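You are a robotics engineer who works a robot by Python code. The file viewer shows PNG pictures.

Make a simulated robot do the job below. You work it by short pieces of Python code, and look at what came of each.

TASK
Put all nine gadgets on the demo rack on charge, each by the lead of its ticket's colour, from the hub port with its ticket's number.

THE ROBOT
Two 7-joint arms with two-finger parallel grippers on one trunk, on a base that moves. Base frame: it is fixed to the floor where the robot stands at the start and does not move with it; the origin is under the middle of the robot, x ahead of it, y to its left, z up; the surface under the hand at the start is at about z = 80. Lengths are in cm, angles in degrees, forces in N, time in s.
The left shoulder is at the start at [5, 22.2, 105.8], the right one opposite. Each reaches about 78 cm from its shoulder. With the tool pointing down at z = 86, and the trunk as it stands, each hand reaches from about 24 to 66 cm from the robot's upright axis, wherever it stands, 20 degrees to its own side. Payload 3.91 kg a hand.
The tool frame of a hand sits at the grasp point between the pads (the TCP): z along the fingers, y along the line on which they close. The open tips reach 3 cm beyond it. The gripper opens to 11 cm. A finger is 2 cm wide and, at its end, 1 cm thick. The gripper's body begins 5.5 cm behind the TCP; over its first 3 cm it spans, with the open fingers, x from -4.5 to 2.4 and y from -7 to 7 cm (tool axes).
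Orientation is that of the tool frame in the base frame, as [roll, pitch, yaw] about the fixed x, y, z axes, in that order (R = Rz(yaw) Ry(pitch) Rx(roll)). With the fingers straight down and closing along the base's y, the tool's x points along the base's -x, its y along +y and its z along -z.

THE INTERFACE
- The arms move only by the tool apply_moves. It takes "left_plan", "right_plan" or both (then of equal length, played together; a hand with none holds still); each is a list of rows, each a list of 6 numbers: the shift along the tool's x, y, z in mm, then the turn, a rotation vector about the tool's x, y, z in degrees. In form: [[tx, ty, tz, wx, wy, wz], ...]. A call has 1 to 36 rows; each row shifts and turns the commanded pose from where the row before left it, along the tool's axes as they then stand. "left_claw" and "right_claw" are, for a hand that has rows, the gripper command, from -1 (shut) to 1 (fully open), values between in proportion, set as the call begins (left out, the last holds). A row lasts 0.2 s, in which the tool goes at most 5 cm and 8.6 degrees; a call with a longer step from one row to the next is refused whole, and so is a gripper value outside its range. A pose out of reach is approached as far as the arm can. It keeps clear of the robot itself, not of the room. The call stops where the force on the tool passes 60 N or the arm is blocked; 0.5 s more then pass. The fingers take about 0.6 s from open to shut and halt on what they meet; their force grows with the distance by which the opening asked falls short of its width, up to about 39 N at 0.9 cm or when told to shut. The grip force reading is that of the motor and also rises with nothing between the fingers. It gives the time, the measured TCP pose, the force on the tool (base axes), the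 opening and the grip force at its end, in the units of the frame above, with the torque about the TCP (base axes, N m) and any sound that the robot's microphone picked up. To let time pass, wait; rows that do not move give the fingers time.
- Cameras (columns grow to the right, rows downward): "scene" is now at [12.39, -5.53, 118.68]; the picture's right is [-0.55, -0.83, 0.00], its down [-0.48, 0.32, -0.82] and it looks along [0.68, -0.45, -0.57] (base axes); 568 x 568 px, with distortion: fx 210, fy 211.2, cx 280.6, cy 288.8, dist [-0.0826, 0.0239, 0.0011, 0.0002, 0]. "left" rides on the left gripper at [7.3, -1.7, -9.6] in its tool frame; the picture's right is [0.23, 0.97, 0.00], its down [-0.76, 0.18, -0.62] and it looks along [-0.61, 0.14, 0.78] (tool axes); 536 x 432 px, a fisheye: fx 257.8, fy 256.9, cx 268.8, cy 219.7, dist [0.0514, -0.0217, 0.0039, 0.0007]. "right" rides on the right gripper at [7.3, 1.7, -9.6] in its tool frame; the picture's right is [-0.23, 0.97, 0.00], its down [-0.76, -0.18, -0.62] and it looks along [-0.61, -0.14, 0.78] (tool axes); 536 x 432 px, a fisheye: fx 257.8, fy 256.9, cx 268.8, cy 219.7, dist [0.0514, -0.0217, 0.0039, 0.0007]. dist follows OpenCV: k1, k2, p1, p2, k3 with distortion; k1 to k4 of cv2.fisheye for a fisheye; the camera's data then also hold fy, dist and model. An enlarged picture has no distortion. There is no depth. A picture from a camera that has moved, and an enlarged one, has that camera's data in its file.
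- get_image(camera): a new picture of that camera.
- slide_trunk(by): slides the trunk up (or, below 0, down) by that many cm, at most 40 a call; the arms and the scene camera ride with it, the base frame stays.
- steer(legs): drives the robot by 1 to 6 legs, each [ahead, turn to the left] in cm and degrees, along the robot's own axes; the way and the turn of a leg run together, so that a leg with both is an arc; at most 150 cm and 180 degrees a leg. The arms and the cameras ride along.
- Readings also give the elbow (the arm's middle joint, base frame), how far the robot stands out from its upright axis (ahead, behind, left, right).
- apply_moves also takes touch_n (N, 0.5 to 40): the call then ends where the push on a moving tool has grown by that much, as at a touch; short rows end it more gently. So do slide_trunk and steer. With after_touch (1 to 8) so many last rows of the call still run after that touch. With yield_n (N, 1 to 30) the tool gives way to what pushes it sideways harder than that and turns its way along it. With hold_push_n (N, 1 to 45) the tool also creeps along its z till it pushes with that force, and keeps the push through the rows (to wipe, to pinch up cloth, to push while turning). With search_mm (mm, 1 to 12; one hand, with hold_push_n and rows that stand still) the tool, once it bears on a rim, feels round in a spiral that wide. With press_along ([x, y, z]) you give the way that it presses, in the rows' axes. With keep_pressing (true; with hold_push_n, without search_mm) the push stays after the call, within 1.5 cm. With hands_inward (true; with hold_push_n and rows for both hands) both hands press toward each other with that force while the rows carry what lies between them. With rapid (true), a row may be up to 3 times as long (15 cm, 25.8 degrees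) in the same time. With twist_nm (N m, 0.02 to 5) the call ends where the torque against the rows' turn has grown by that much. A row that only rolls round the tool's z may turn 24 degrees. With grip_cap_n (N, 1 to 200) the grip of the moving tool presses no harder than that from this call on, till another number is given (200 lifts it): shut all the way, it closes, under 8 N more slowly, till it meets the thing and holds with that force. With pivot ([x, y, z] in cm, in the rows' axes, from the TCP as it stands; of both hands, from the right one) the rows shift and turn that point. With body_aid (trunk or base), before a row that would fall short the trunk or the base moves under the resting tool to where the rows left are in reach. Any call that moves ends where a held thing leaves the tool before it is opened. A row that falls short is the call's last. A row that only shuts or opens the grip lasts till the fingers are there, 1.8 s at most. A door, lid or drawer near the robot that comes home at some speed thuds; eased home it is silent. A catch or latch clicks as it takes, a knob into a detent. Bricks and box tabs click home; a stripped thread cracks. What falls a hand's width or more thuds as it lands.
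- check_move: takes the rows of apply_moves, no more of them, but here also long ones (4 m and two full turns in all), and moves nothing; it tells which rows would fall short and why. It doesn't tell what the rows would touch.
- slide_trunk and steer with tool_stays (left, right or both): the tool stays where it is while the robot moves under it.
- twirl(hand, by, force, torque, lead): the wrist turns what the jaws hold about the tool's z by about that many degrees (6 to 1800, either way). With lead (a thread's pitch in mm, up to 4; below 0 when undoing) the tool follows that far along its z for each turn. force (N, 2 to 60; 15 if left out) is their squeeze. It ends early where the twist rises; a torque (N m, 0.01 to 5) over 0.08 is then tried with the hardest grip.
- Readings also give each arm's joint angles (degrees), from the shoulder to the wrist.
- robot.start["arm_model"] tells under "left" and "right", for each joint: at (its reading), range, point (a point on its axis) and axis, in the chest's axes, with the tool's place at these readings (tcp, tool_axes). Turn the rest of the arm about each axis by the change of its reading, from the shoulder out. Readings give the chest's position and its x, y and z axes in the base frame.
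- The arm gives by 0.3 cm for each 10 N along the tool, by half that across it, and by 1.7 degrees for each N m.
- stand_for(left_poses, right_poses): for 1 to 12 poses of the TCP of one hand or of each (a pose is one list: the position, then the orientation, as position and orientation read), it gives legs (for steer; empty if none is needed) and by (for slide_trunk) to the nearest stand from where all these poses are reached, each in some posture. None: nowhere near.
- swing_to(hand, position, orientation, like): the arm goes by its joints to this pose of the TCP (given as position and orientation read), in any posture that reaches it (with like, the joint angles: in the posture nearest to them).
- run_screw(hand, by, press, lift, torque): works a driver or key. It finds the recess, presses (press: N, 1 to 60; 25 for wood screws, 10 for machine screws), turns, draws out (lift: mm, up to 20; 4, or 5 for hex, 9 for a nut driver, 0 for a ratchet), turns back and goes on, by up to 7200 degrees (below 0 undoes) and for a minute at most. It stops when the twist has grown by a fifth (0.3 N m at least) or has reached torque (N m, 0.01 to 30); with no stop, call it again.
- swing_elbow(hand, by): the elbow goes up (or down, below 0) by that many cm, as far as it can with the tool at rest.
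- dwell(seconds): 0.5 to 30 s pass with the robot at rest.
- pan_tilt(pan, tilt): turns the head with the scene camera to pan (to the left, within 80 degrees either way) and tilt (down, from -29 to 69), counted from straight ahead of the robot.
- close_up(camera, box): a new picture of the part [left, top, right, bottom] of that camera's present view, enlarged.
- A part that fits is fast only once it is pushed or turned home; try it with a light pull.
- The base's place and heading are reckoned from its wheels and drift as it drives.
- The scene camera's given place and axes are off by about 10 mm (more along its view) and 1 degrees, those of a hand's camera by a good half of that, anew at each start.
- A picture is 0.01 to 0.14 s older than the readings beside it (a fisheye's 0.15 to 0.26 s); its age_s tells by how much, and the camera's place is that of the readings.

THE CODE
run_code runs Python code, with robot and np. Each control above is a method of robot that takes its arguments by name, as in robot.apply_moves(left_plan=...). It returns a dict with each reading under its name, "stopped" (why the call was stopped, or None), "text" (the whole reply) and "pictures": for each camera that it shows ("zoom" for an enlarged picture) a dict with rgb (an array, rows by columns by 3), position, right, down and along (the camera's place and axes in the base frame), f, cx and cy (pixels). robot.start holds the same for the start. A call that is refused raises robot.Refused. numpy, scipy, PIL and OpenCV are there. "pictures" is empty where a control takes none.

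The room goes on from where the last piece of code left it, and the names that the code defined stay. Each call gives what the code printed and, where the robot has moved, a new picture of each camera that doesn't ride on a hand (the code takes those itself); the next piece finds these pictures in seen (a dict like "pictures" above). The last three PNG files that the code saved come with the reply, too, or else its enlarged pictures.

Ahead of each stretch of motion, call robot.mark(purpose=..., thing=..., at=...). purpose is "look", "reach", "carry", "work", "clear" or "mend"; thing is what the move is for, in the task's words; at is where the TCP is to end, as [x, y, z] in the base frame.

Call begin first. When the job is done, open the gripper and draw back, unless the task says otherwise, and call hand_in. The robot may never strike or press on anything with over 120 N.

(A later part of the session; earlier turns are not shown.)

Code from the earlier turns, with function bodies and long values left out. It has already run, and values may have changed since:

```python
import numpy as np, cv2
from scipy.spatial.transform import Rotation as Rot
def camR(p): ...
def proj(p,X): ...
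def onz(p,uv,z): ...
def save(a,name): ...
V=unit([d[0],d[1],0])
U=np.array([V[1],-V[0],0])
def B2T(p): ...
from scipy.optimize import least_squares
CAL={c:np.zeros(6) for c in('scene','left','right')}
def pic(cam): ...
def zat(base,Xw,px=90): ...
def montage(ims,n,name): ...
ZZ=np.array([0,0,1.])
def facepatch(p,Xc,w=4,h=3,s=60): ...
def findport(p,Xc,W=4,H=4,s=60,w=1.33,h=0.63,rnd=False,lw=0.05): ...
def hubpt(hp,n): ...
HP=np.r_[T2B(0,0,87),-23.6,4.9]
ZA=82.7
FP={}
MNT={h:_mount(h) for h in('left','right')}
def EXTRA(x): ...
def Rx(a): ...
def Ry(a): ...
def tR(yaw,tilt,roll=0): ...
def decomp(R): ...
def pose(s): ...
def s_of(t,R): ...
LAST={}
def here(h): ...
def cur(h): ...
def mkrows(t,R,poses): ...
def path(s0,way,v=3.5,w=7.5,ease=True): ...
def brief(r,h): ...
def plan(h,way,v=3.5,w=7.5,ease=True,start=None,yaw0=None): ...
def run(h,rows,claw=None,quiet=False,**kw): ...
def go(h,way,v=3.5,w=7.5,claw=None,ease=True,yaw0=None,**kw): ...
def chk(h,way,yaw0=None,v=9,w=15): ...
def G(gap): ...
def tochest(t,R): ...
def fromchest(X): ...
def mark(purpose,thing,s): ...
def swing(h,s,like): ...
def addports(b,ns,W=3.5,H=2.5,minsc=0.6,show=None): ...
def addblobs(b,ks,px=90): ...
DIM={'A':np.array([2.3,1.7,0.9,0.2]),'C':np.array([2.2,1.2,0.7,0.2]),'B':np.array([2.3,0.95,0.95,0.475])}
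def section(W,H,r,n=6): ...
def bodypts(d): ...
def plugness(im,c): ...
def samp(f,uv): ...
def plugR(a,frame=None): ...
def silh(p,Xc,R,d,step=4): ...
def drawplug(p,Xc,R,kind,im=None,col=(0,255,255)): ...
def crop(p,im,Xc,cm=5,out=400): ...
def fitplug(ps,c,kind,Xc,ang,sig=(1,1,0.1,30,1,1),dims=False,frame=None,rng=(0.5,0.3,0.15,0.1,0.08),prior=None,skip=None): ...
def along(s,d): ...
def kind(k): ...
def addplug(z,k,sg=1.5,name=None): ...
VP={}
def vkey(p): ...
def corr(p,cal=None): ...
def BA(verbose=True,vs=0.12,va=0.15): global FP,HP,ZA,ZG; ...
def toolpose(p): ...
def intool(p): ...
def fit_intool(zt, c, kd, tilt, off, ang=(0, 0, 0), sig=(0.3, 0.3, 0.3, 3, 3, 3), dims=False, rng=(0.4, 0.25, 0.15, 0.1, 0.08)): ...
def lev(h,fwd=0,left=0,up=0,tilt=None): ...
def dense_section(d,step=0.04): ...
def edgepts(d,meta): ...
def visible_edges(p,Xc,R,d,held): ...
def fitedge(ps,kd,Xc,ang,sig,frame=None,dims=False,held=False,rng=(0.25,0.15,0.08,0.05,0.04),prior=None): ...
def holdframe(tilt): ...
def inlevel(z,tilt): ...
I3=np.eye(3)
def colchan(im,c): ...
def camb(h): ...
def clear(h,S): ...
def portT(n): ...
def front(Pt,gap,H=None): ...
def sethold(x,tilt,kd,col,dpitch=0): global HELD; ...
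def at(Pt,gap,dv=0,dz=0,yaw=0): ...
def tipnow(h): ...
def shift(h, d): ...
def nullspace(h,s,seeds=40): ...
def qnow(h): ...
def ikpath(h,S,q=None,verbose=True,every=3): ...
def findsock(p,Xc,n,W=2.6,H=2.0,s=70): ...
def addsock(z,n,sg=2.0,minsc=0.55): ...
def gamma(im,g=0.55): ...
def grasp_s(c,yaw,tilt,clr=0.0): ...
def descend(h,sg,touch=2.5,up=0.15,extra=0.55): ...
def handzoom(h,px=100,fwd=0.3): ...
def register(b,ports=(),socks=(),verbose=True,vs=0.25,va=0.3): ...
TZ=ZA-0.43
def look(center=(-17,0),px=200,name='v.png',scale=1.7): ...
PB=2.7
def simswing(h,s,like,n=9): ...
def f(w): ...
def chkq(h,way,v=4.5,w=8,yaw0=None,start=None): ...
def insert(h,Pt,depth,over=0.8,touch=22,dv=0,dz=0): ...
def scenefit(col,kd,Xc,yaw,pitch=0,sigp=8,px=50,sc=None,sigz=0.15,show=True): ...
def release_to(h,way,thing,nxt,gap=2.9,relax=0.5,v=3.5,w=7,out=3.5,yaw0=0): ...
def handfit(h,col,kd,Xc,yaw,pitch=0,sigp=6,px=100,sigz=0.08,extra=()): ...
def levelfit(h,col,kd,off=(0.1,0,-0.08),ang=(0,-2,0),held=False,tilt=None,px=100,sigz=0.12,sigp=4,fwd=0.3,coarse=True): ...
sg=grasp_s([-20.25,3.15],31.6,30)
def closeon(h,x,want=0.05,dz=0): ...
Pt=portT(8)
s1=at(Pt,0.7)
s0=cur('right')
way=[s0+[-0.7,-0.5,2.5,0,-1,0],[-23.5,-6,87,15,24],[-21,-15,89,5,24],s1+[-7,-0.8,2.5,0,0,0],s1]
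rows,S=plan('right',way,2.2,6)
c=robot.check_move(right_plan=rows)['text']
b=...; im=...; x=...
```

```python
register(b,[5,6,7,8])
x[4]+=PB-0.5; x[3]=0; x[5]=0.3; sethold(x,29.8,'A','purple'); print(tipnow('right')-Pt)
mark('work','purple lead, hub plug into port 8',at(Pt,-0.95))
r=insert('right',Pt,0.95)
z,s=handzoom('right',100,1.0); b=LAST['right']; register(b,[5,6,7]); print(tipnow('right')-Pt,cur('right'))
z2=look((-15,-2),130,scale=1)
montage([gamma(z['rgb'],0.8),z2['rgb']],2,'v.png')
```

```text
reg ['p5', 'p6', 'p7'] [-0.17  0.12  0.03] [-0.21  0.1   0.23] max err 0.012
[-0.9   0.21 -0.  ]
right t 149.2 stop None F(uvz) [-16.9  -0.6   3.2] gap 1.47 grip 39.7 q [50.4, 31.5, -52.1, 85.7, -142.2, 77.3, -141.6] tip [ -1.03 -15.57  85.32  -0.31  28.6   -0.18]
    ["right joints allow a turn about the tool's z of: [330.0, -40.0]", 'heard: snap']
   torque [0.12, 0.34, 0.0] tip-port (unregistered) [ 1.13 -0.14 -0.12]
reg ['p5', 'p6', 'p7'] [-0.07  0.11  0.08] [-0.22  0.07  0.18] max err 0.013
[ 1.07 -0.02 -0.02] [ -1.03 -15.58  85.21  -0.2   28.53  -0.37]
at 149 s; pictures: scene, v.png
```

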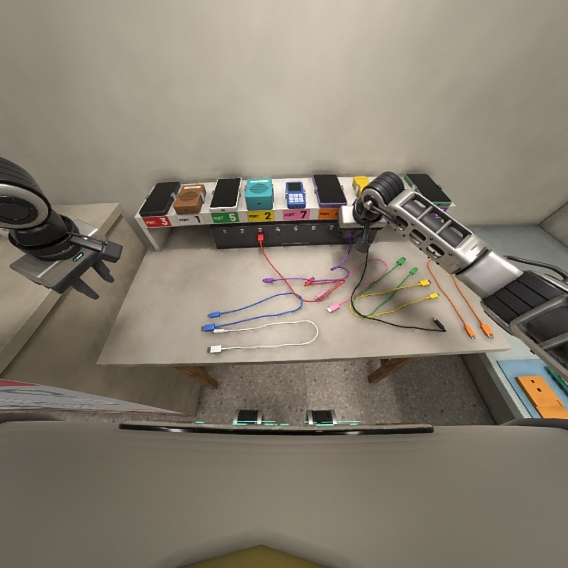

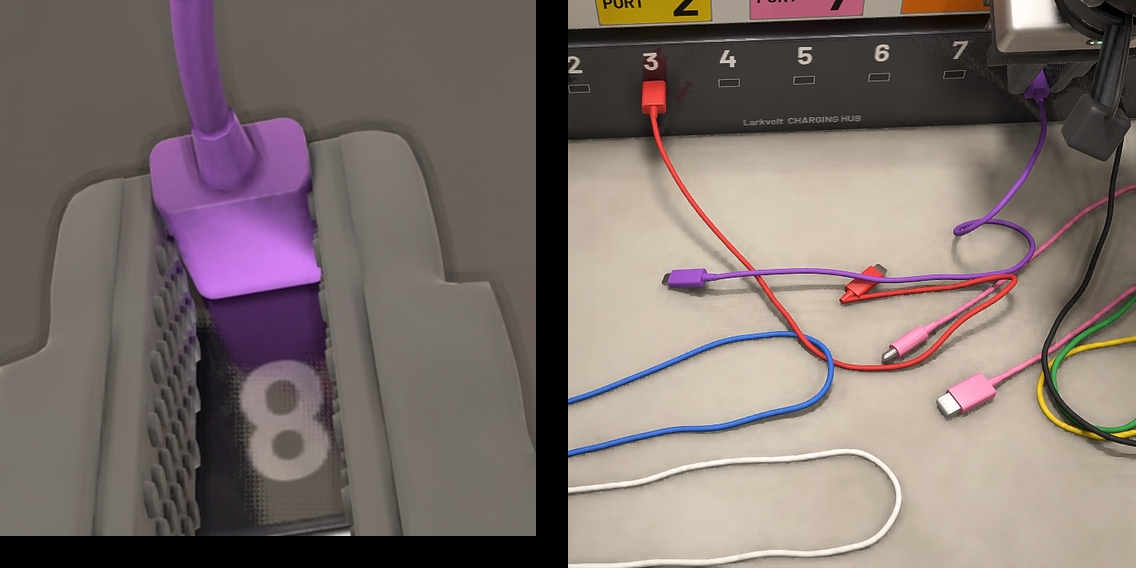

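```python
sc=pic('scene')
xc,i2=scenefit('purple','C',onz(z2,(118,277),80.85),80,-22,sigp=10,sc=sc,sigz=0.1); save(i2,'v.png'); zsP=zat(sc,xc[:3],50)
c=B2T(xc[:3]); sg=np.array([c[0],c[1],TZ+0.3,78,12,0])
way=[[-6,-15,90,0,28],[-13,-8,93,25,22],[-15,3,90,62,14],along(sg,-4)]
print(chkq('right',way+[sg],yaw0=0)); rows,S=plan('right',way+[sg],yaw0=0); ikpath('right',S); clear('right',S)
```

```text
purple C [-13.69   8.31  80.86] [ 71.42 -22.57  -4.15] 159 0.35
right hand would fall short: row 11, 12 (row 11: joint 7 at its end (1 is at the shoulder); short by 2.1 cm and 6.0 degrees; another posture of the arm reaches the last pose; with body_aid the robot looks for a place from which the rows are in reach)
  [ -2. -16.  86.  -0.  28.] [  61.   38.  -69.   90. -133.   73. -132.] e0.0 elb [-34. -34. 105.] wr [-13. -15. 106.]
  [-10. -13.  92.   7.  26.] [  81.   47.  -89.  110. -119.   72. -123.] e0.0 elb [-35. -38. 113.] wr [-19. -14. 112.]
  [-13.  -7.  93.  29.  21.] [  89.   43.  -95.  112. -106.   69. -138.] e0.0 elb [-33. -36. 116.] wr [-20. -11. 113.]
  [-15.  -1.  92.  50.  16.] [  91.   32.  -98.  105.  -97.   67. -158.] e0.0 elb [-30. -32. 117.] wr [-19.  -5. 113.]
  [-15.   4.  90.  65.  14.] [  94.   22. -106.   97.  -90.   62. -171.] e0.2 elb [-28. -27. 118.] wr [-17.  -1. 111.]
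  [-14.   6.  88.  72.  13.] [ 106.   15. -125.   95.  -82.   48. -171.] e4.9 elb [-28. -24. 124.] wr [-17.  -1. 110.]
  [-14.   7.  85.  78.  12.] [ 103.   12. -125.   91.  -88.   46. -171.] e6.0 elb [-27. -22. 122.] wr [-16.   1. 107.]
  [-14.   8.  82.  78.  12.] [ 109.    3. -140.   88.  -79.   33. -171.] e8.4 elb [-27. -18. 125.] wr [-16.   0. 105.]
  [-14.   8.  80.  78.  12.] [ 106.    3. -140.   85.  -81.   32. -171.] e9.0 elb [-27. -18. 123.] wr [-15.  -0. 104.]
body max u -2.3, body/camera min z 88.2, tips min z 80.16
at 149 s; pictures: scene, v.png
```

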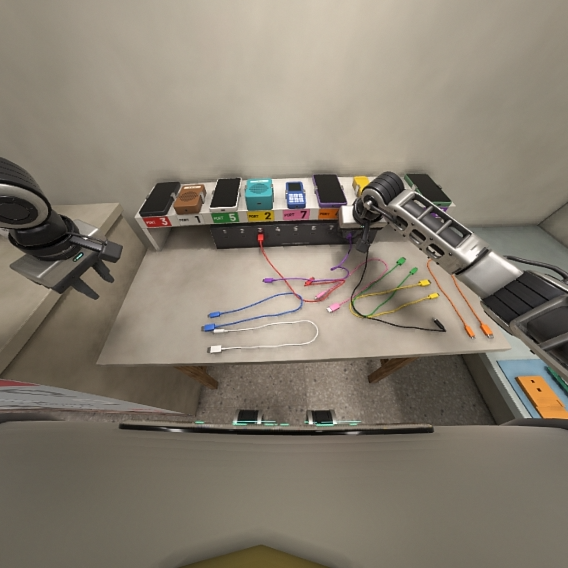

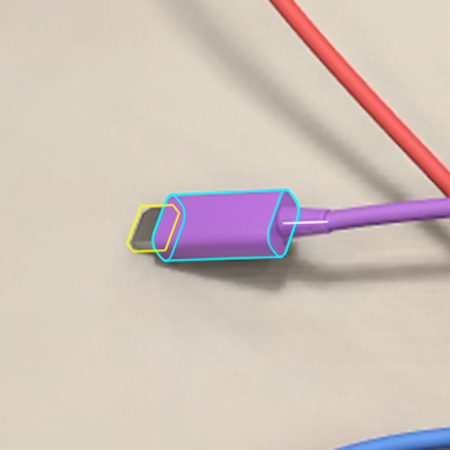

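```python
for yaw,tl in [(70,20),(66,20),(70,26),(72,30)]:
    sg=np.array([c[0],c[1],TZ+0.6,yaw,tl,0])
    way=[[-6,-15,90,0,28],[-13,-8,93,25,26],[-15.5,2,90,58,tl],along(sg,-4)]
    print(yaw,tl,chkq('right',way+[sg,sg+[0,0,0,4,0,0]],yaw0=0)[:120])
```

```text
70 20 right hand would fall short: row 11, 12, 13 (row 11: joint 7 at its end (1 is at the shoulder); short by 0.8 cm and 1.0 
66 20 right hand would fall short: row 13 (row 13: joint 7 at its end (1 is at the shoulder); short by 1.5 cm and 3.0 degrees;
70 26 right hand would fall short: row 11, 12, 13 (row 11: joint 7 at its end (1 is at the shoulder); short by 0.4 cm and 1.0 
72 30 right hand would fall short: row 11, 12, 13 (row 11: joint 7 at its end (1 is at the shoulder); short by 0.9 cm and 2.0
at 149 s; pictures: scene
```

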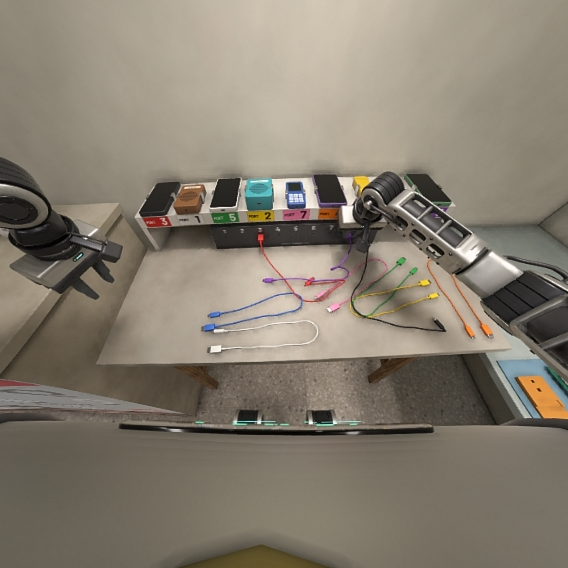

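```python
sg=np.array([c[0],c[1],TZ+0.6,65,20,0])
r=release_to('right',[[-12,-10,93,20,27],[-16,2,90,55,21],along(sg,-3.5)],'purple lead, hub plug','purple lead, gadget plug',gap=2.8,relax=0.7)
z,s=handzoom('right',130); b=LAST['right']; register(b,[1,2,4,5]); print(cur('right'),along(sg,-3.5))
x,im=handfit('right','purple','C',xc[:3],72,-23,sigp=8,sigz=0.3,extra=[zsP])
montage([b['rgb'],im],2,'v.png')
```

```text
body max u -2.0, body/camera min z 91.1, tips min z 83.62
right t 153.6 stop None F(uvz) [0.4 0.4 0.8] gap 2.76 grip 0.0 q [76.3, 19.8, -94.3, 92.3, -106.1, 62.2, -172.1] tip [-14.09   7.19  84.07  64.79  19.7    0.  ]
    ["right joints allow a turn about the tool's z of: [360.0, 0.0]"]
reg ['p4', 'p5'] [-0.08  0.05  0.17] [-0.18  0.    0.13] max err 0.011
[-14.12   7.32  84.09  64.81  19.59  -0.  ] [-14.19   7.23  83.96  65.    20.     0.  ]
purple C [-13.65   8.3   80.89] [ 72.49 -21.64   0.07] 306 0.75
at 154 s; pictures: scene, v.png
```

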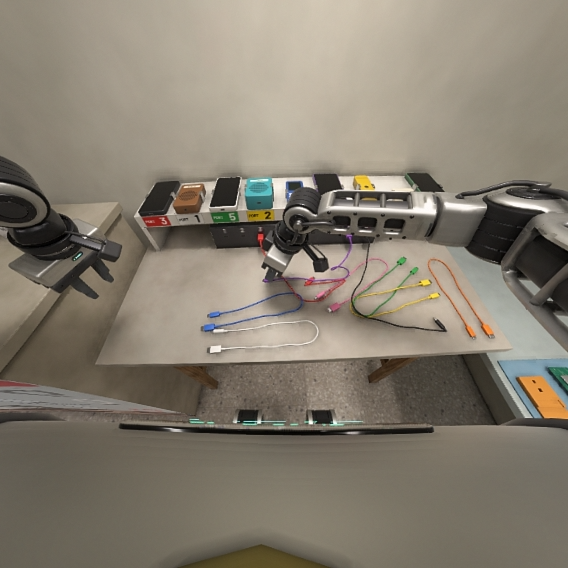

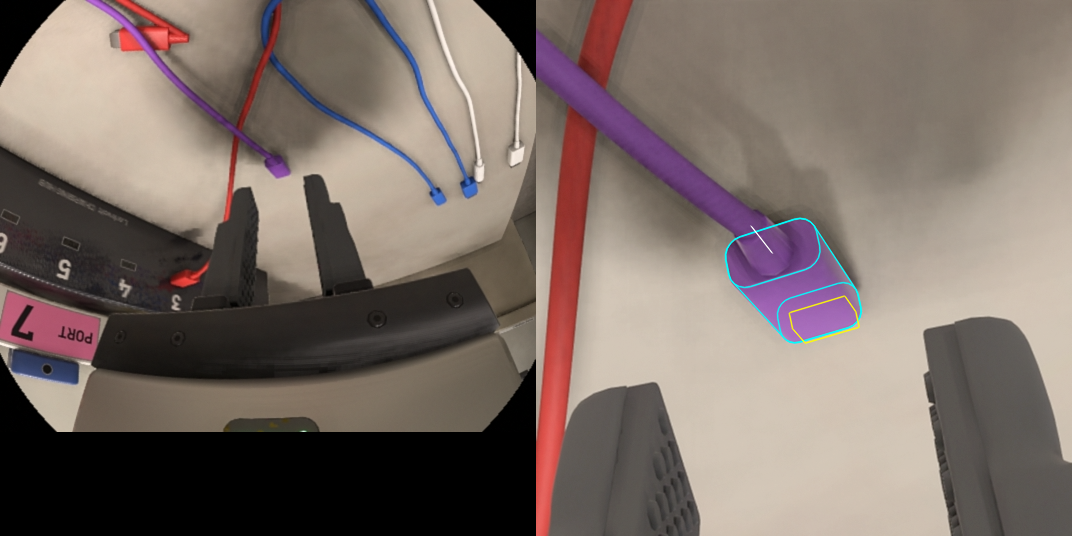

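```python
def slide_in(h,sg,step=0.5,touch=2.5):
    t,R=here(h); s0=s_of(t,R); s0[3]+=360*np.round((sg[3]-s0[3])/360); d=s0[2]-sg[2]; n=max(2,int(np.ceil(d/step))); way=[]
    for a in np.arange(1,n+1)/n:
        s=s0+(sg-s0)*a; k=min(1,a*1.7); on=along(sg,-(s[2]-sg[2])/np.cos(np.radians(sg[4]))); s+=(on-s)*k; way.append(s)
    rows=mkrows(t,R,[pose(s) for s in way]); c=robot.check_move(**{h+'_plan':rows})['text']
    if 'every row' not in c: print('NOT RUN',c); return None
    return run(h,rows,touch_n=touch)
c=B2T(x[:3]); yw=np.radians(72.5)
sg=np.array([c[0]-0.2*np.cos(yw),c[1]-0.2*np.sin(yw),c[2]-0.42,63,15,0])
r=slide_in('right',sg)
if r:
    x,tl,im=levelfit('right','purple','C',off=(0.2,0.03,0.42),ang=(9.5,-22,0),coarse=False,sigz=0.2); save(im,'v.png')
```

```text
right t 155.7 stop None F(uvz) [ 0.3 -0.4  0.7] gap 2.77 grip 0.1 q [74.0, 14.2, -96.6, 84.4, -106.4, 63.1, -172.4] tip [-13.82   7.91  80.55  63.47  15.3    0.29]
    ["right joints allow a turn about the tool's z of: [360.0, 0.0]"]
level fit [  0.24  -0.04   0.34   8.57 -22.22  -1.53] 146 0.36 tilt 15.3
at 156 s; pictures: scene, v.png
```

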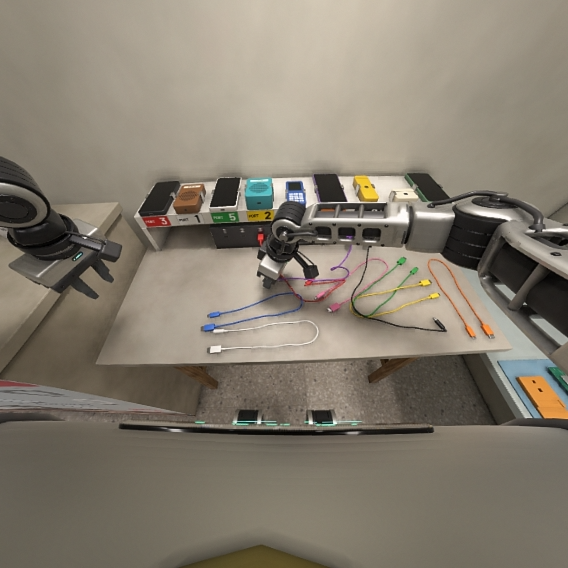

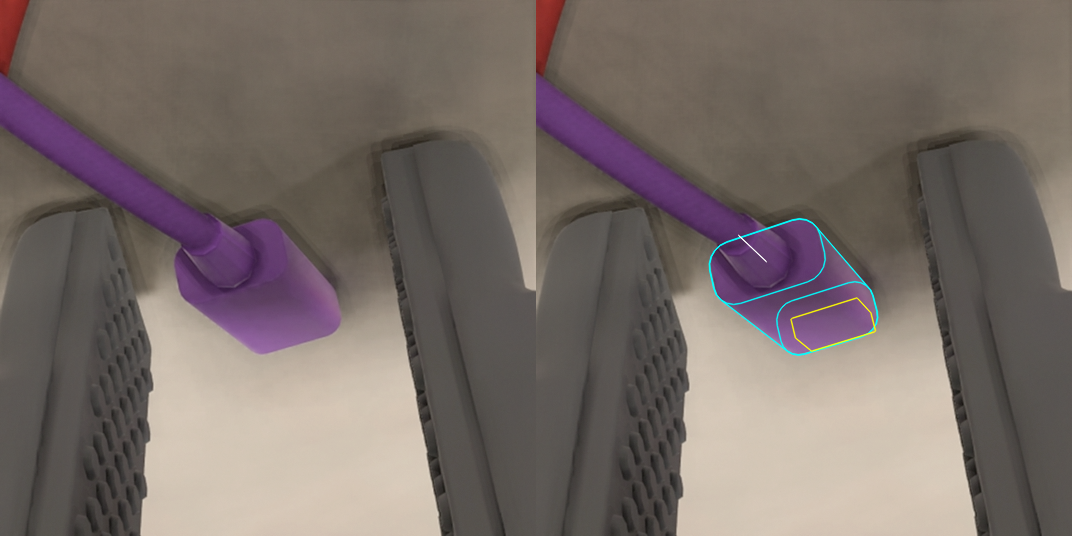

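```python
r=run('right',[[0]*6]*3,claw=-1)
x,tl,im=levelfit('right','purple','C',off=(0.24,0,0.34),ang=(0,-22,0),held=True,px=80,sigz=0.15,sigp=5); save(im,'v.png'); xP=x.copy(); tlP=tl
```

```text
right t 156.6 stop None F(uvz) [0.3 0.7 0.4] gap 1.07 grip 38.9 q [74.0, 14.2, -96.5, 84.4, -106.4, 63.1, -172.4] tip [-13.82   7.92  80.56  63.47  15.3    0.29]
    ["right joints allow a turn about the tool's z of: [360.0, 0.0]"]
level fit [  0.35  -0.01   0.3   -0.28 -21.12   1.94] 45 0.86 tilt 15.3
at 157 s; pictures: scene, v.png
```

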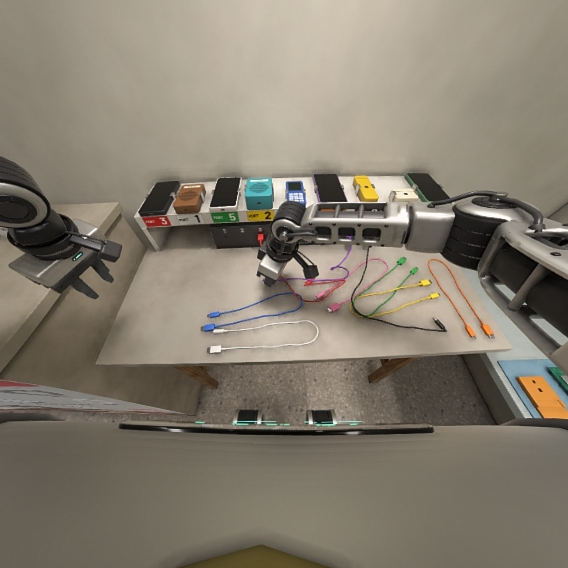

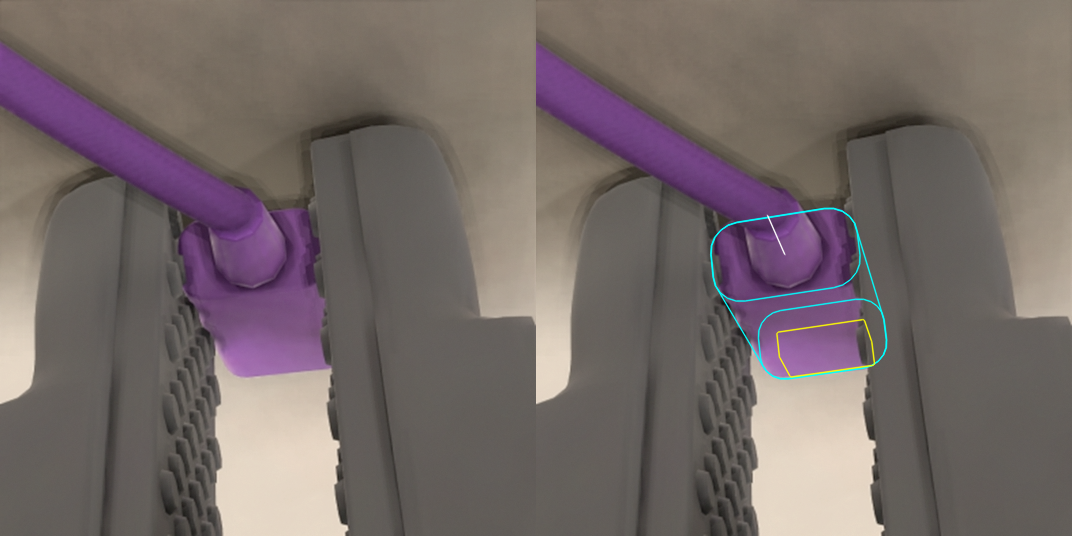

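```python
def sockT(n): return B2T(FP[f'g{n}'])
x=np.array([0.3,0,0.32,0,-21.3+1.0,3]); sethold(x,15.3,'C','purple'); Pt=sockT(9); s1=at(Pt,0.8); print(s1)
s0=cur('right')
way=[s0+[0,-0.5,3,-2,0,0],[-12,0,92,42,20],[-9,-14,97,15,28],[-7,-31,96,3,34],s1+[-2,1,0.3,0,0,0],s1]
rows,S=plan('right',way,3,6); c=robot.check_move(right_plan=rows)['text']; print(len(rows),c); clear('right',S); ikpath('right',S,every=4)
mark('carry','purple lead, gadget plug to the gadget with the purple ticket',at(Pt,-0.7))
if 'every row' in c:
    r=run('right',rows)
    b=pic('right'); LAST['right']=b; ims=register(b,[9,7],[7,8,9]); print(cur('right'),s1)
    z,s=handzoom('right',90,1.0); q=inlevel(z,15.3)
    x,n,m=fitedge([q],'purple','C',[0.3,0,0.32],[0,-21.3,3],(0.4,0.04,0.12,1,5,6),I3,held=True,rng=(0.12,0.08,0.05,0.04)); print(x[:6],n,m)
    montage([b['rgb'],z['rgb'],drawplug(q,x[:3],plugR(x[3:6],I3),'C')],3,'v.png'); montage(ims,5,'v2.png')
```

```text
[ -2.85 -39.16  93.82   0.    35.6   -3.  ]
21 every row is in reach
body max u -6.4, body/camera min z 89.5, tips min z 81.68
  [-14.   8.  82.  63.  15.] [  80.   15. -101.   86. -102.   60. -170.] e0.0 elb [-27. -23. 111.] wr [-16.   3. 103.]
  [-12.   2.  91.  46.  19.] [  91.   27. -101.  100.  -99.   63. -152.] e0.0 elb [-29. -30. 117.] wr [-17.  -3. 112.]
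  [-10.  -8.  96.  24.  25.] [  96.   44.  -98.  109. -104.   66. -137.] e0.0 elb [-33. -37. 118.] wr [-19. -12. 116.]
  [ -8. -20.  97.  10.  30.] [  93.   60.  -95.  111. -110.   64. -136.] e0.0 elb [-40. -42. 117.] wr [-19. -22. 116.]
  [ -7. -31.  96.   3.  34.] [  87.   71.  -91.  104. -109.   57. -147.] e0.0 elb [-45. -45. 116.] wr [-19. -32. 114.]
  [ -3. -39.  94.   0.  36.] [  84.   68.  -91.   86. -106.   50. -159.] e0.0 elb [-44. -44. 115.] wr [-16. -38. 112.]
right t 161.3 stop None F(uvz) [-0.2  0.2 -0.1] gap 1.07 grip 39.1 q [81.7, 68.9, -88.7, 87.2, -108.3, 50.3, -158.3] tip [ -3.11 -39.03  93.86  -0.09  35.86  -3.16]
    ["right joints allow a turn about the tool's z of: [330.0, -10.0]"]
reg ['p7', 'g7', 'g8', 'g9'] [0. 0. 0.] [0. 0. 0.] max err 0.532
[ -3.1  -39.06  93.83   0.03  35.77  -3.11] [ -2.85 -39.16  93.82   0.    35.6   -3.  ]
[  0.36  -0.01   0.28   0.15 -20.58   4.56] 53 0.27
at 162 s; pictures: scene, v.png, v2.png
```

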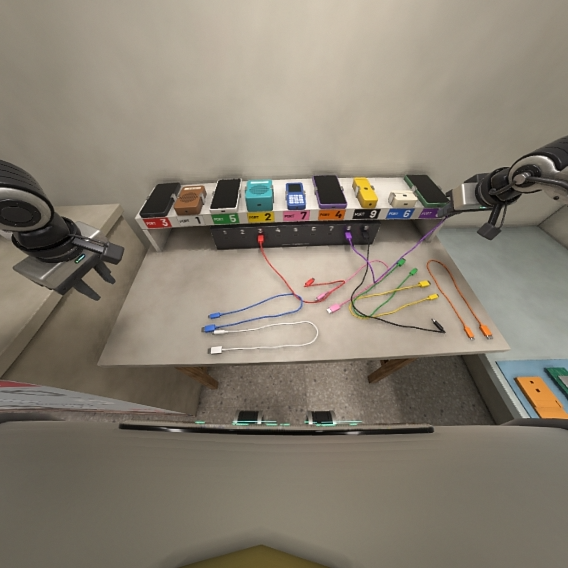

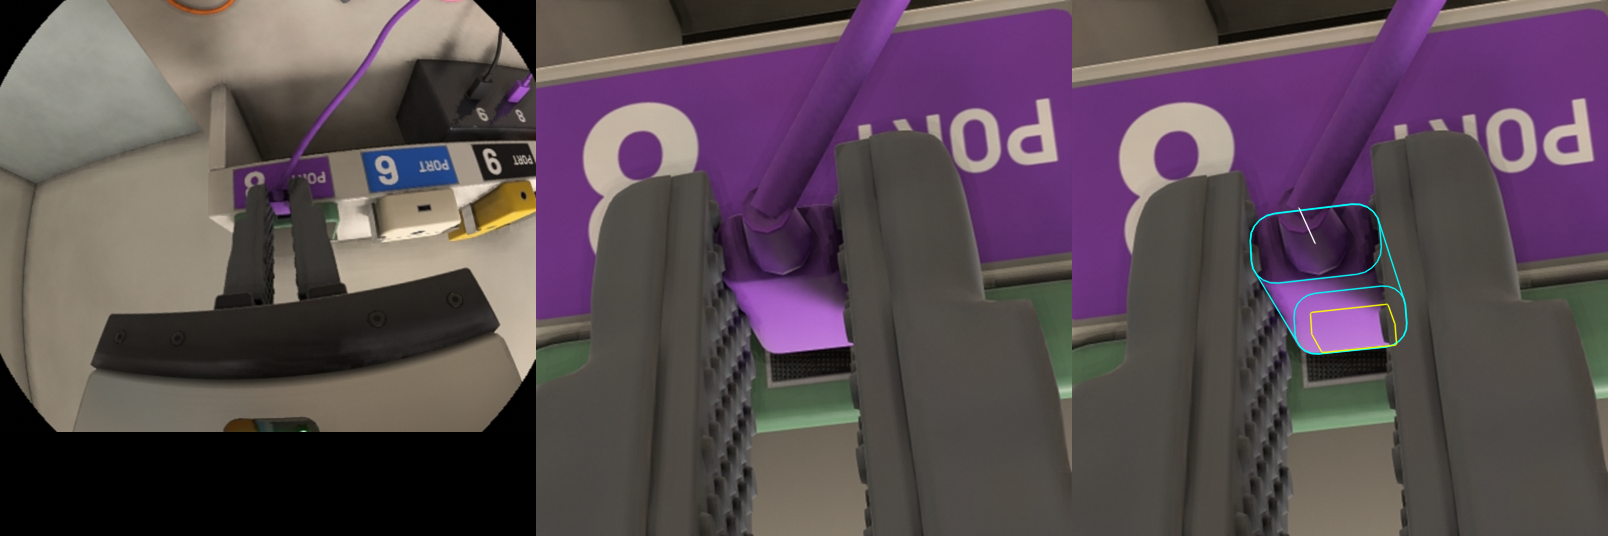

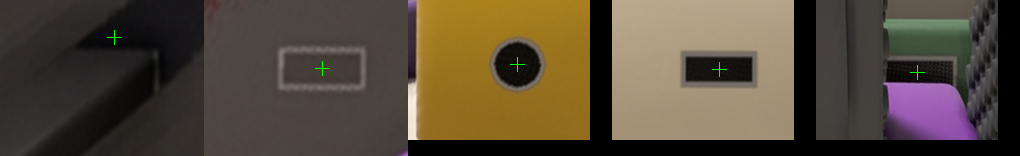

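```python
VPL=[]
def getVP(p):
    w=VP.get(vkey(p))
    if p['cam']=='scene': return w
    for cam,pos,Rc,ww in VPL[::-1]:
        if cam==p['cam'] and np.linalg.norm(pos-p['pos0'])<2.6 and np.trace(Rc.T@p['Rc'])>1+2*np.cos(np.radians(7)): return ww
    return w
def corr(p,cal=None):
    d=(cal or CAL)[p['cam']]; Rc=p['Rc']; dR=Rc@Rot.from_rotvec(np.radians(d[3:])).as_matrix()@Rc.T
    q=dict(p); q['position']=p['pos0']+Rc@d[:3]; R=dR@p['Rz0']
    w=getVP(p) if cal is None else None
    if w is not None: q['position']=q['position']+w[:3]; R=Rot.from_rotvec(np.radians(w[3:])).as_matrix()@R
    q['right'],q['down'],q['along']=R.T
    return q
def toolpose(p):
    m,M=MNT[p['cam']]; R=p['Rc']@M.T; t=p['pos0']; w=getVP(p)
    if w is not None: R=Rot.from_rotvec(np.radians(w[3:])).as_matrix()@R; t=t+w[:3]
    return t-R@m,R
def wrap(p,cam,base=None):
    p=dict(p); p['cam']=cam; p['Rz0']=camR(p); p['pos0']=np.array(p['position'],float); p['Rc']=p['Rz0']
    if base is not None and np.linalg.norm(base['pos0']-p['pos0'])<0.12: p['pos0']=base['pos0']; p['Rc']=p['Rz0']=base['Rc']
    return corr(p)
def register(b,ports=(),socks=(),verbose=True,vs=0.25,va=0.3,extra=()):
    ob=list(extra); ims=[]
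    for n in ports:
        Xp=hubpt(HP,n); z=zat(b,Xp); Xf,uv,sc,im=findport(z,Xp,3.4,2.6,60,w=1.38,h=0.63); ims.append(im)
        if sc>0.55: ob.append((Xp,z,uv,f'p{n}'))
    for n in socks:
        Xp=FP[f'g{n}']; z=zat(b,Xp); Xf,uv,sc,im=findsock(z,Xp,n); ims.append(im)
        if sc>0.7: ob.append((Xp,z,uv,f'g{n}'))
    VPL.append([b['cam'],b['pos0'],b['Rc'],np.zeros(6)])
    def res(w):
        VPL[-1][3]=w; return np.concatenate([(proj(corr(z),Xp)-uv)/z['f']*np.linalg.norm(Xp-z['pos0'])/(0.015 if nm[0]=='*' else 0.03) for Xp,z,uv,nm in ob]+[w/np.r_[[vs]*3,[va]*3]])
    s=least_squares(res,np.zeros(6),loss='soft_l1',f_scale=2); r=res(s.x)
    if verbose: print('reg',[o[3] for o in ob],np.array([s.x[:3]@a for a in(U,V,ZZ)]),s.x[3:],'max err %.3f'%(np.abs(r[:-6]).max()*0.03 if ob else -1))
    return ims
b=pic('right'); LAST['right']=b; ims=register(b,[7],[7,8]); print(cur('right'))
def sockview(h,Xs,w=1.0,hh=0.45,rnd=False):
    z=zat(LAST[h],Xs,70); im=facepatch(corr(z),Xs,2.6,2.0,200).copy()
    if rnd: cv2.circle(im,(260,200),int(w*100),(0,255,0),1,cv2.LINE_AA)
    else: cv2.rectangle(im,(int(260-w*100),int(200-hh*100)),(int(260+w*100),int(200+hh*100)),(0,255,0),1)
    return im
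save(sockview('right',FP['g9'],1.04,0.47),'v.png')
```

```text
reg ['p7', 'g7', 'g8'] [-0.04  0.19  0.  ] [-0.3   0.07  0.11] max err 0.015
[ -3.13 -38.89  93.85   0.12  35.83  -3.42]
at 163 s; pictures: v.png
```

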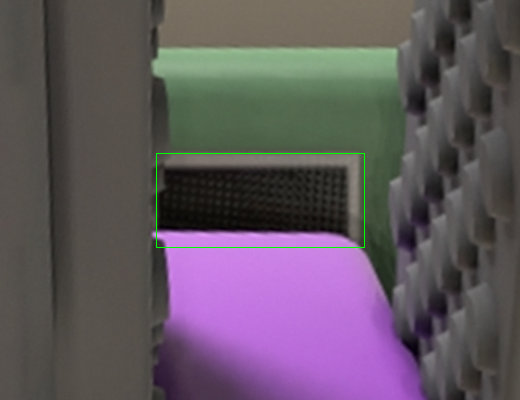

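```python
x=np.array([0.33,-0.01,0.30,0,-20.8+2.0,4.6]); sethold(x,15.3,'C','purple'); print(tipnow('right')-Pt,at(Pt,0.4))
mark('work','purple lead, gadget plug into its gadget',at(Pt,-0.7))
r=insert('right',Pt,0.68,over=0.7,touch=20)
b=pic('right'); LAST['right']=b; register(b,[7],[7,8]); print(tipnow('right')-Pt,cur('right'))
z,s=handzoom('right',90,1.0); q=inlevel(z,15.3)
x,n,m=fitedge([q],'purple','C',[0.3,0,0.32],[0,-21,4],(0.4,0.04,0.12,1,5,6),I3,held=True,rng=(0.12,0.08,0.05,0.04)); print(x[:6],n,m)
montage([b['rgb'],z['rgb']],2,'v.png')
```

```text
[-1.05  0.27  0.08] [ -2.5  -39.16  93.84  -0.    34.1   -4.6 ]
right t 165.7 stop None F(uvz) [-14.7   3.5   1.7] gap 1.07 grip 38.9 q [82.7, 63.6, -88.3, 79.7, -106.1, 53.8, -162.2] tip [ -1.41 -39.24  93.89  -0.06  33.21  -4.35]
    ["right joints allow a turn about the tool's z of: [340.0, -10.0]", 'heard: snap']
   torque [0.14, 0.21, 0.08] tip-port (unregistered) [ 0.72  0.1  -0.08]
reg ['g8'] [-0.03  0.09  0.05] [ 0.01 -0.02  0.04] max err 0.001
[ 0.72  0.02 -0.05] [ -1.38 -39.13  93.82  -0.05  33.13  -4.05]
[  0.4   -0.01   0.26   0.33 -20.43   4.18] 48 0.15
at 166 s; pictures: scene, v.png
```

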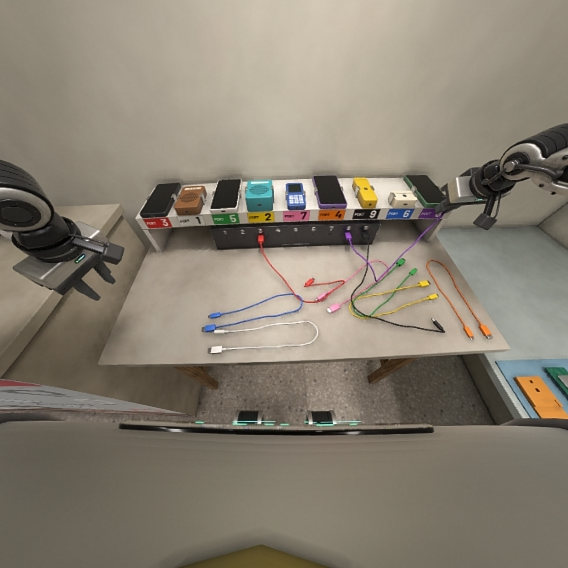

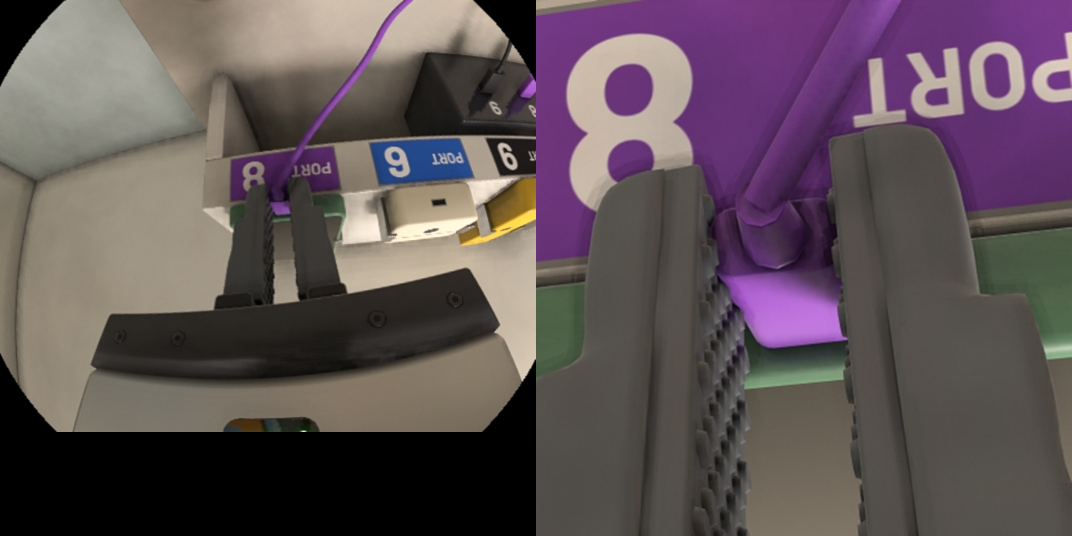

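```python
sc=pic('scene'); z1=wrap(robot.close_up(camera='scene',box=[325,200,475,350])['pictures']['zoom'],'scene',sc); z2=wrap(robot.close_up(camera='scene',box=[415,305,460,350])['pictures']['zoom'],'scene',sc)
z3=wrap(robot.close_up(camera='scene',box=[195,225,355,365])['pictures']['zoom'],'scene',sc)
save(cv2.resize(z1['rgb'],None,fx=1.8,fy=1.8,interpolation=cv2.INTER_CUBIC),'v.png'); save(z2['rgb'],'v2.png');save(cv2.resize(z3['rgb'],None,fx=1.8,fy=1.8,interpolation=cv2.INTER_CUBIC),'v3.png')
```

```text
at 166 s; pictures: v.png, v2.png, v3.png
```

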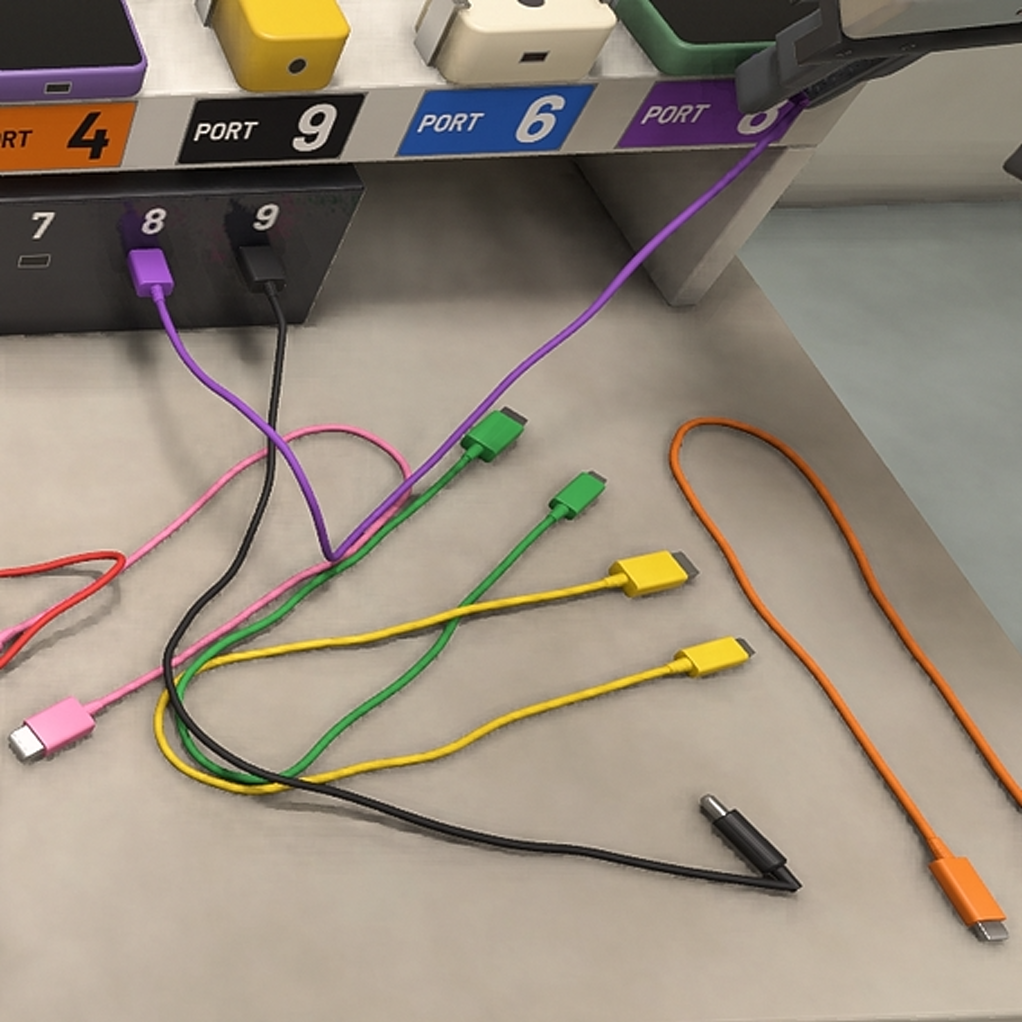

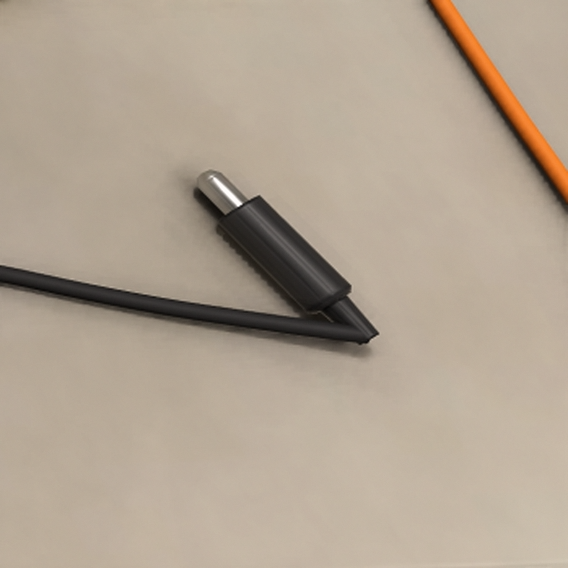

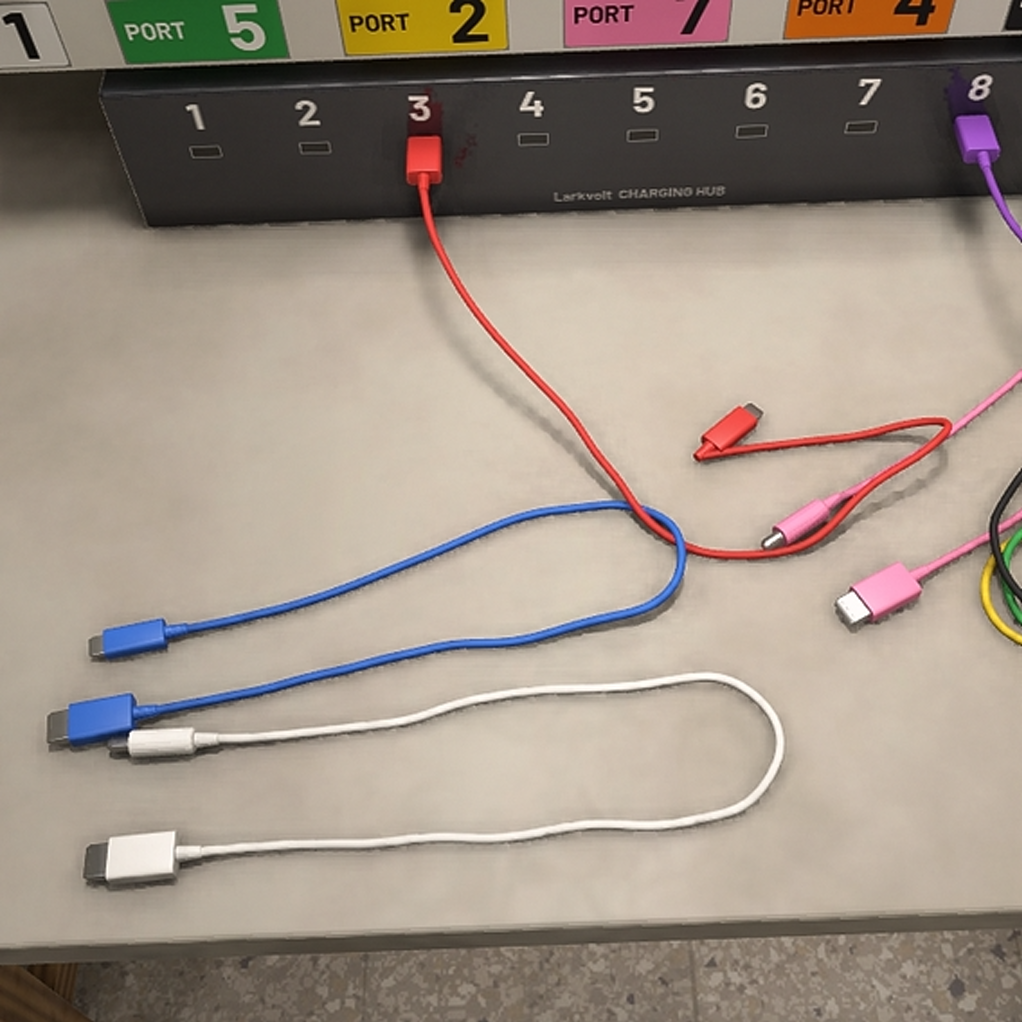

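```python
Xp=onz(z3,(801/1.8,521/1.8),ZA); zp=zat(sc,Xp,45)
DIM['B']=np.array([2.4,1.0,1.0,0.499])
x,n,m=fitplug([zp],'pink','B',Xp,[130,0,0],sig=(1,1,0.02,20,0.5,0.1),dims=True,rng=(0.3,0.2,0.1,0.08)); print(B2T(x[:3]),x[3:],n,m)
i1=crop(zp,drawplug(zp,x[:3],plugR(x[3:6]),'B'),x[:3],6,500)
Xk=onz(z2,(286,252),TZ+0.5)
x,n,m=fitedge([z2],'black','B',Xk,[20,0,0],(1,1,0.02,20,0.5,0.1),rng=(0.2,0.12,0.08,0.05)); print(B2T(x[:3]),x[3:],n,m); xk=x.copy()
i2=crop(z2,drawplug(z2,x[:3],plugR(x[3:6]),'B',gamma(z2['rgb'],0.7)),x[:3],6,500)
montage([i1,i2],2,'v.png'); print('cable',B2T(onz(z2,(365,340),TZ+0.3)),B2T(onz(z2,(200,308),TZ+0.2)))
```

```text
[-19.12  -5.58  80.5 ] [123.72   0.    -0.     2.1    1.01   0.81   0.51] 59 0.15436090648627537
[-28.87 -33.25  80.57] [23.   -0.03 -0.    2.4   1.    1.    0.5 ] 128 0.98
cable [-30.69 -34.21  80.37] [-29.82 -31.24  80.27]
at 166 s; pictures: v.png
```

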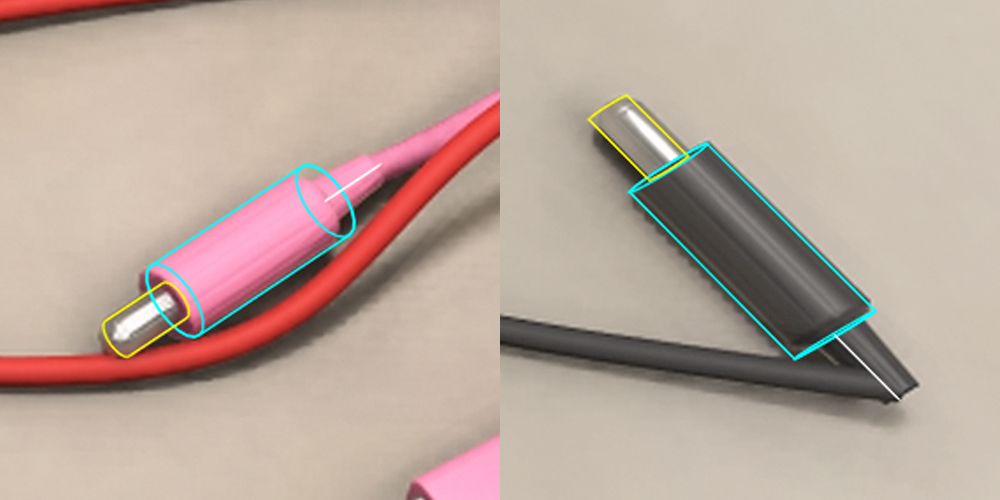

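```python
DIM['B']=np.array([2.4,0.98,0.98,0.489])
sg=grasp_s([-28.87,-33.27],9,10)
way=[along(cur('right'),-3.5),[-12,-38,98,3,25],[-25,-34,91,8,12],along(sg,-3)]
g7=sockT(7); back=[sg,sg+[0,0,4,0,0,0],[-22,-26,93,4,10],[-8,-20,96,0,10],[-1.2,g7[1],g7[2]-0.3,0,10]]
print(chkq('right',way+back,yaw0=0)); rows,S=plan('right',way+back,yaw0=0); ikpath('right',S,every=3)
```

```text
every row is in reach
  [ -2. -39.  95.  -0.  33.] [  85.   65.  -90.   83. -105.   55. -161.] e0.0 elb [-42. -43. 116.] wr [-14. -38. 114.]
  [-11. -38.  98.   3.  26.] [  88.   78.  -86.   99.  -97.   67. -163.] e0.0 elb [-49. -46. 117.] wr [-21. -39. 118.]
  [-21. -35.  95.   6.  16.] [  80.   88.  -82.  115.  -96.   74. -161.] e0.0 elb [-54. -46. 117.] wr [-27. -36. 116.]
  [-28. -34.  88.   9.  11.] [  63.   94.  -81.  125. -103.   64. -157.] e0.0 elb [-57. -46. 117.] wr [-32. -34. 109.]
  [-29. -33.  83.   9.  10.] [  49.   92.  -77.  123. -110.   57. -154.] e0.0 elb [-56. -46. 117.] wr [-33. -34. 104.]
  [-25. -29.  91.   6.  10.] [  55.   85.  -64.  127. -103.   76. -146.] e0.0 elb [-53. -46. 115.] wr [-29. -30. 112.]
  [-18. -24.  94.   2.  10.] [  74.   66.  -73.  116. -102.   88. -136.] e0.0 elb [-43. -43. 114.] wr [-22. -24. 116.]
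  [ -9. -20.  96.   0.  10.] [  90.   49.  -89.   94.  -97.   84. -137.] e0.0 elb [-35. -38. 117.] wr [-13. -20. 118.]
  [ -1. -20.  94.   0.  10.] [  91.   35.  -94.   69.  -93.   79. -148.] e0.0 elb [-31. -33. 117.] wr [ -5. -20. 116.]
at 166 s; pictures: scene
```

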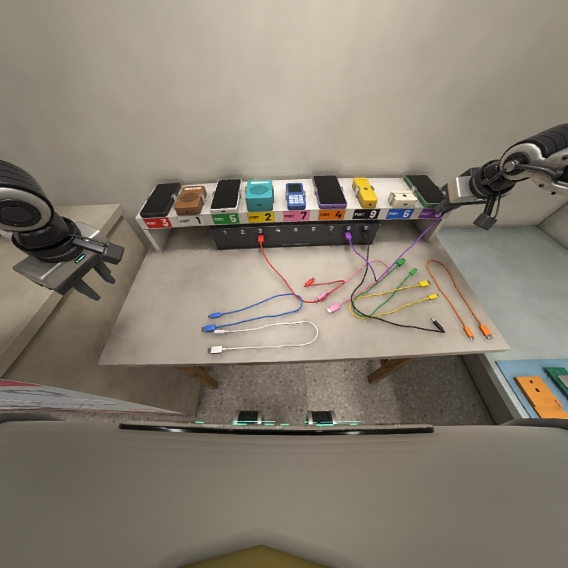

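```python
r=release_to('right',[[-11,-40,95,2,26],[-18,-37,88,6,14],[-26,-34.5,85,8,11],along(sg,-3)],'purple lead, gadget plug','black lead, gadget plug',gap=2.4,relax=0.6,out=3)
print(B2T(r['right_elbow']))
b=pic('right'); LAST['right']=b; register(b,[6,7],[7,8]); print(cur('right'),along(sg,-3))
z=zat(b,xk[:3],100); x,n,m=fitedge([z],'black','B',xk[:3],[23,0,0],(1,1,0.03,10,1,0.1),rng=(0.3,0.15,0.08,0.05)); print(B2T(x[:3]),x[3:6],n,m)
montage([b['rgb'],drawplug(z,x[:3],plugR(x[3:6]),'B',gamma(z['rgb'],0.7))],2,'v.png')
```

```text
body max u -14.3, body/camera min z 91.1, tips min z 83.02
right t 169.6 stop None F(uvz) [ 0.5 -0.2 -0.1] gap 2.38 grip 0.1 q [67.0, 93.8, -95.1, 125.2, -111.1, 56.9, -153.8] tip [-29.49 -33.43  83.05   8.73  10.5   -0.29]
    ["right joints allow a turn about the tool's z of: [320.0, -10.0]"]
[-56.59 -46.24 116.61]
reg [] [0. 0. 0.] [0. 0. 0.] max err -1.000
[-29.53 -33.51  82.97   8.66  10.58  -0.09] [-29.38 -33.35  83.19   9.    10.     0.  ]
[-28.96 -33.04  80.56] [23.63  0.   -0.  ] 78 0.96
at 170 s; pictures: scene, v.png
```

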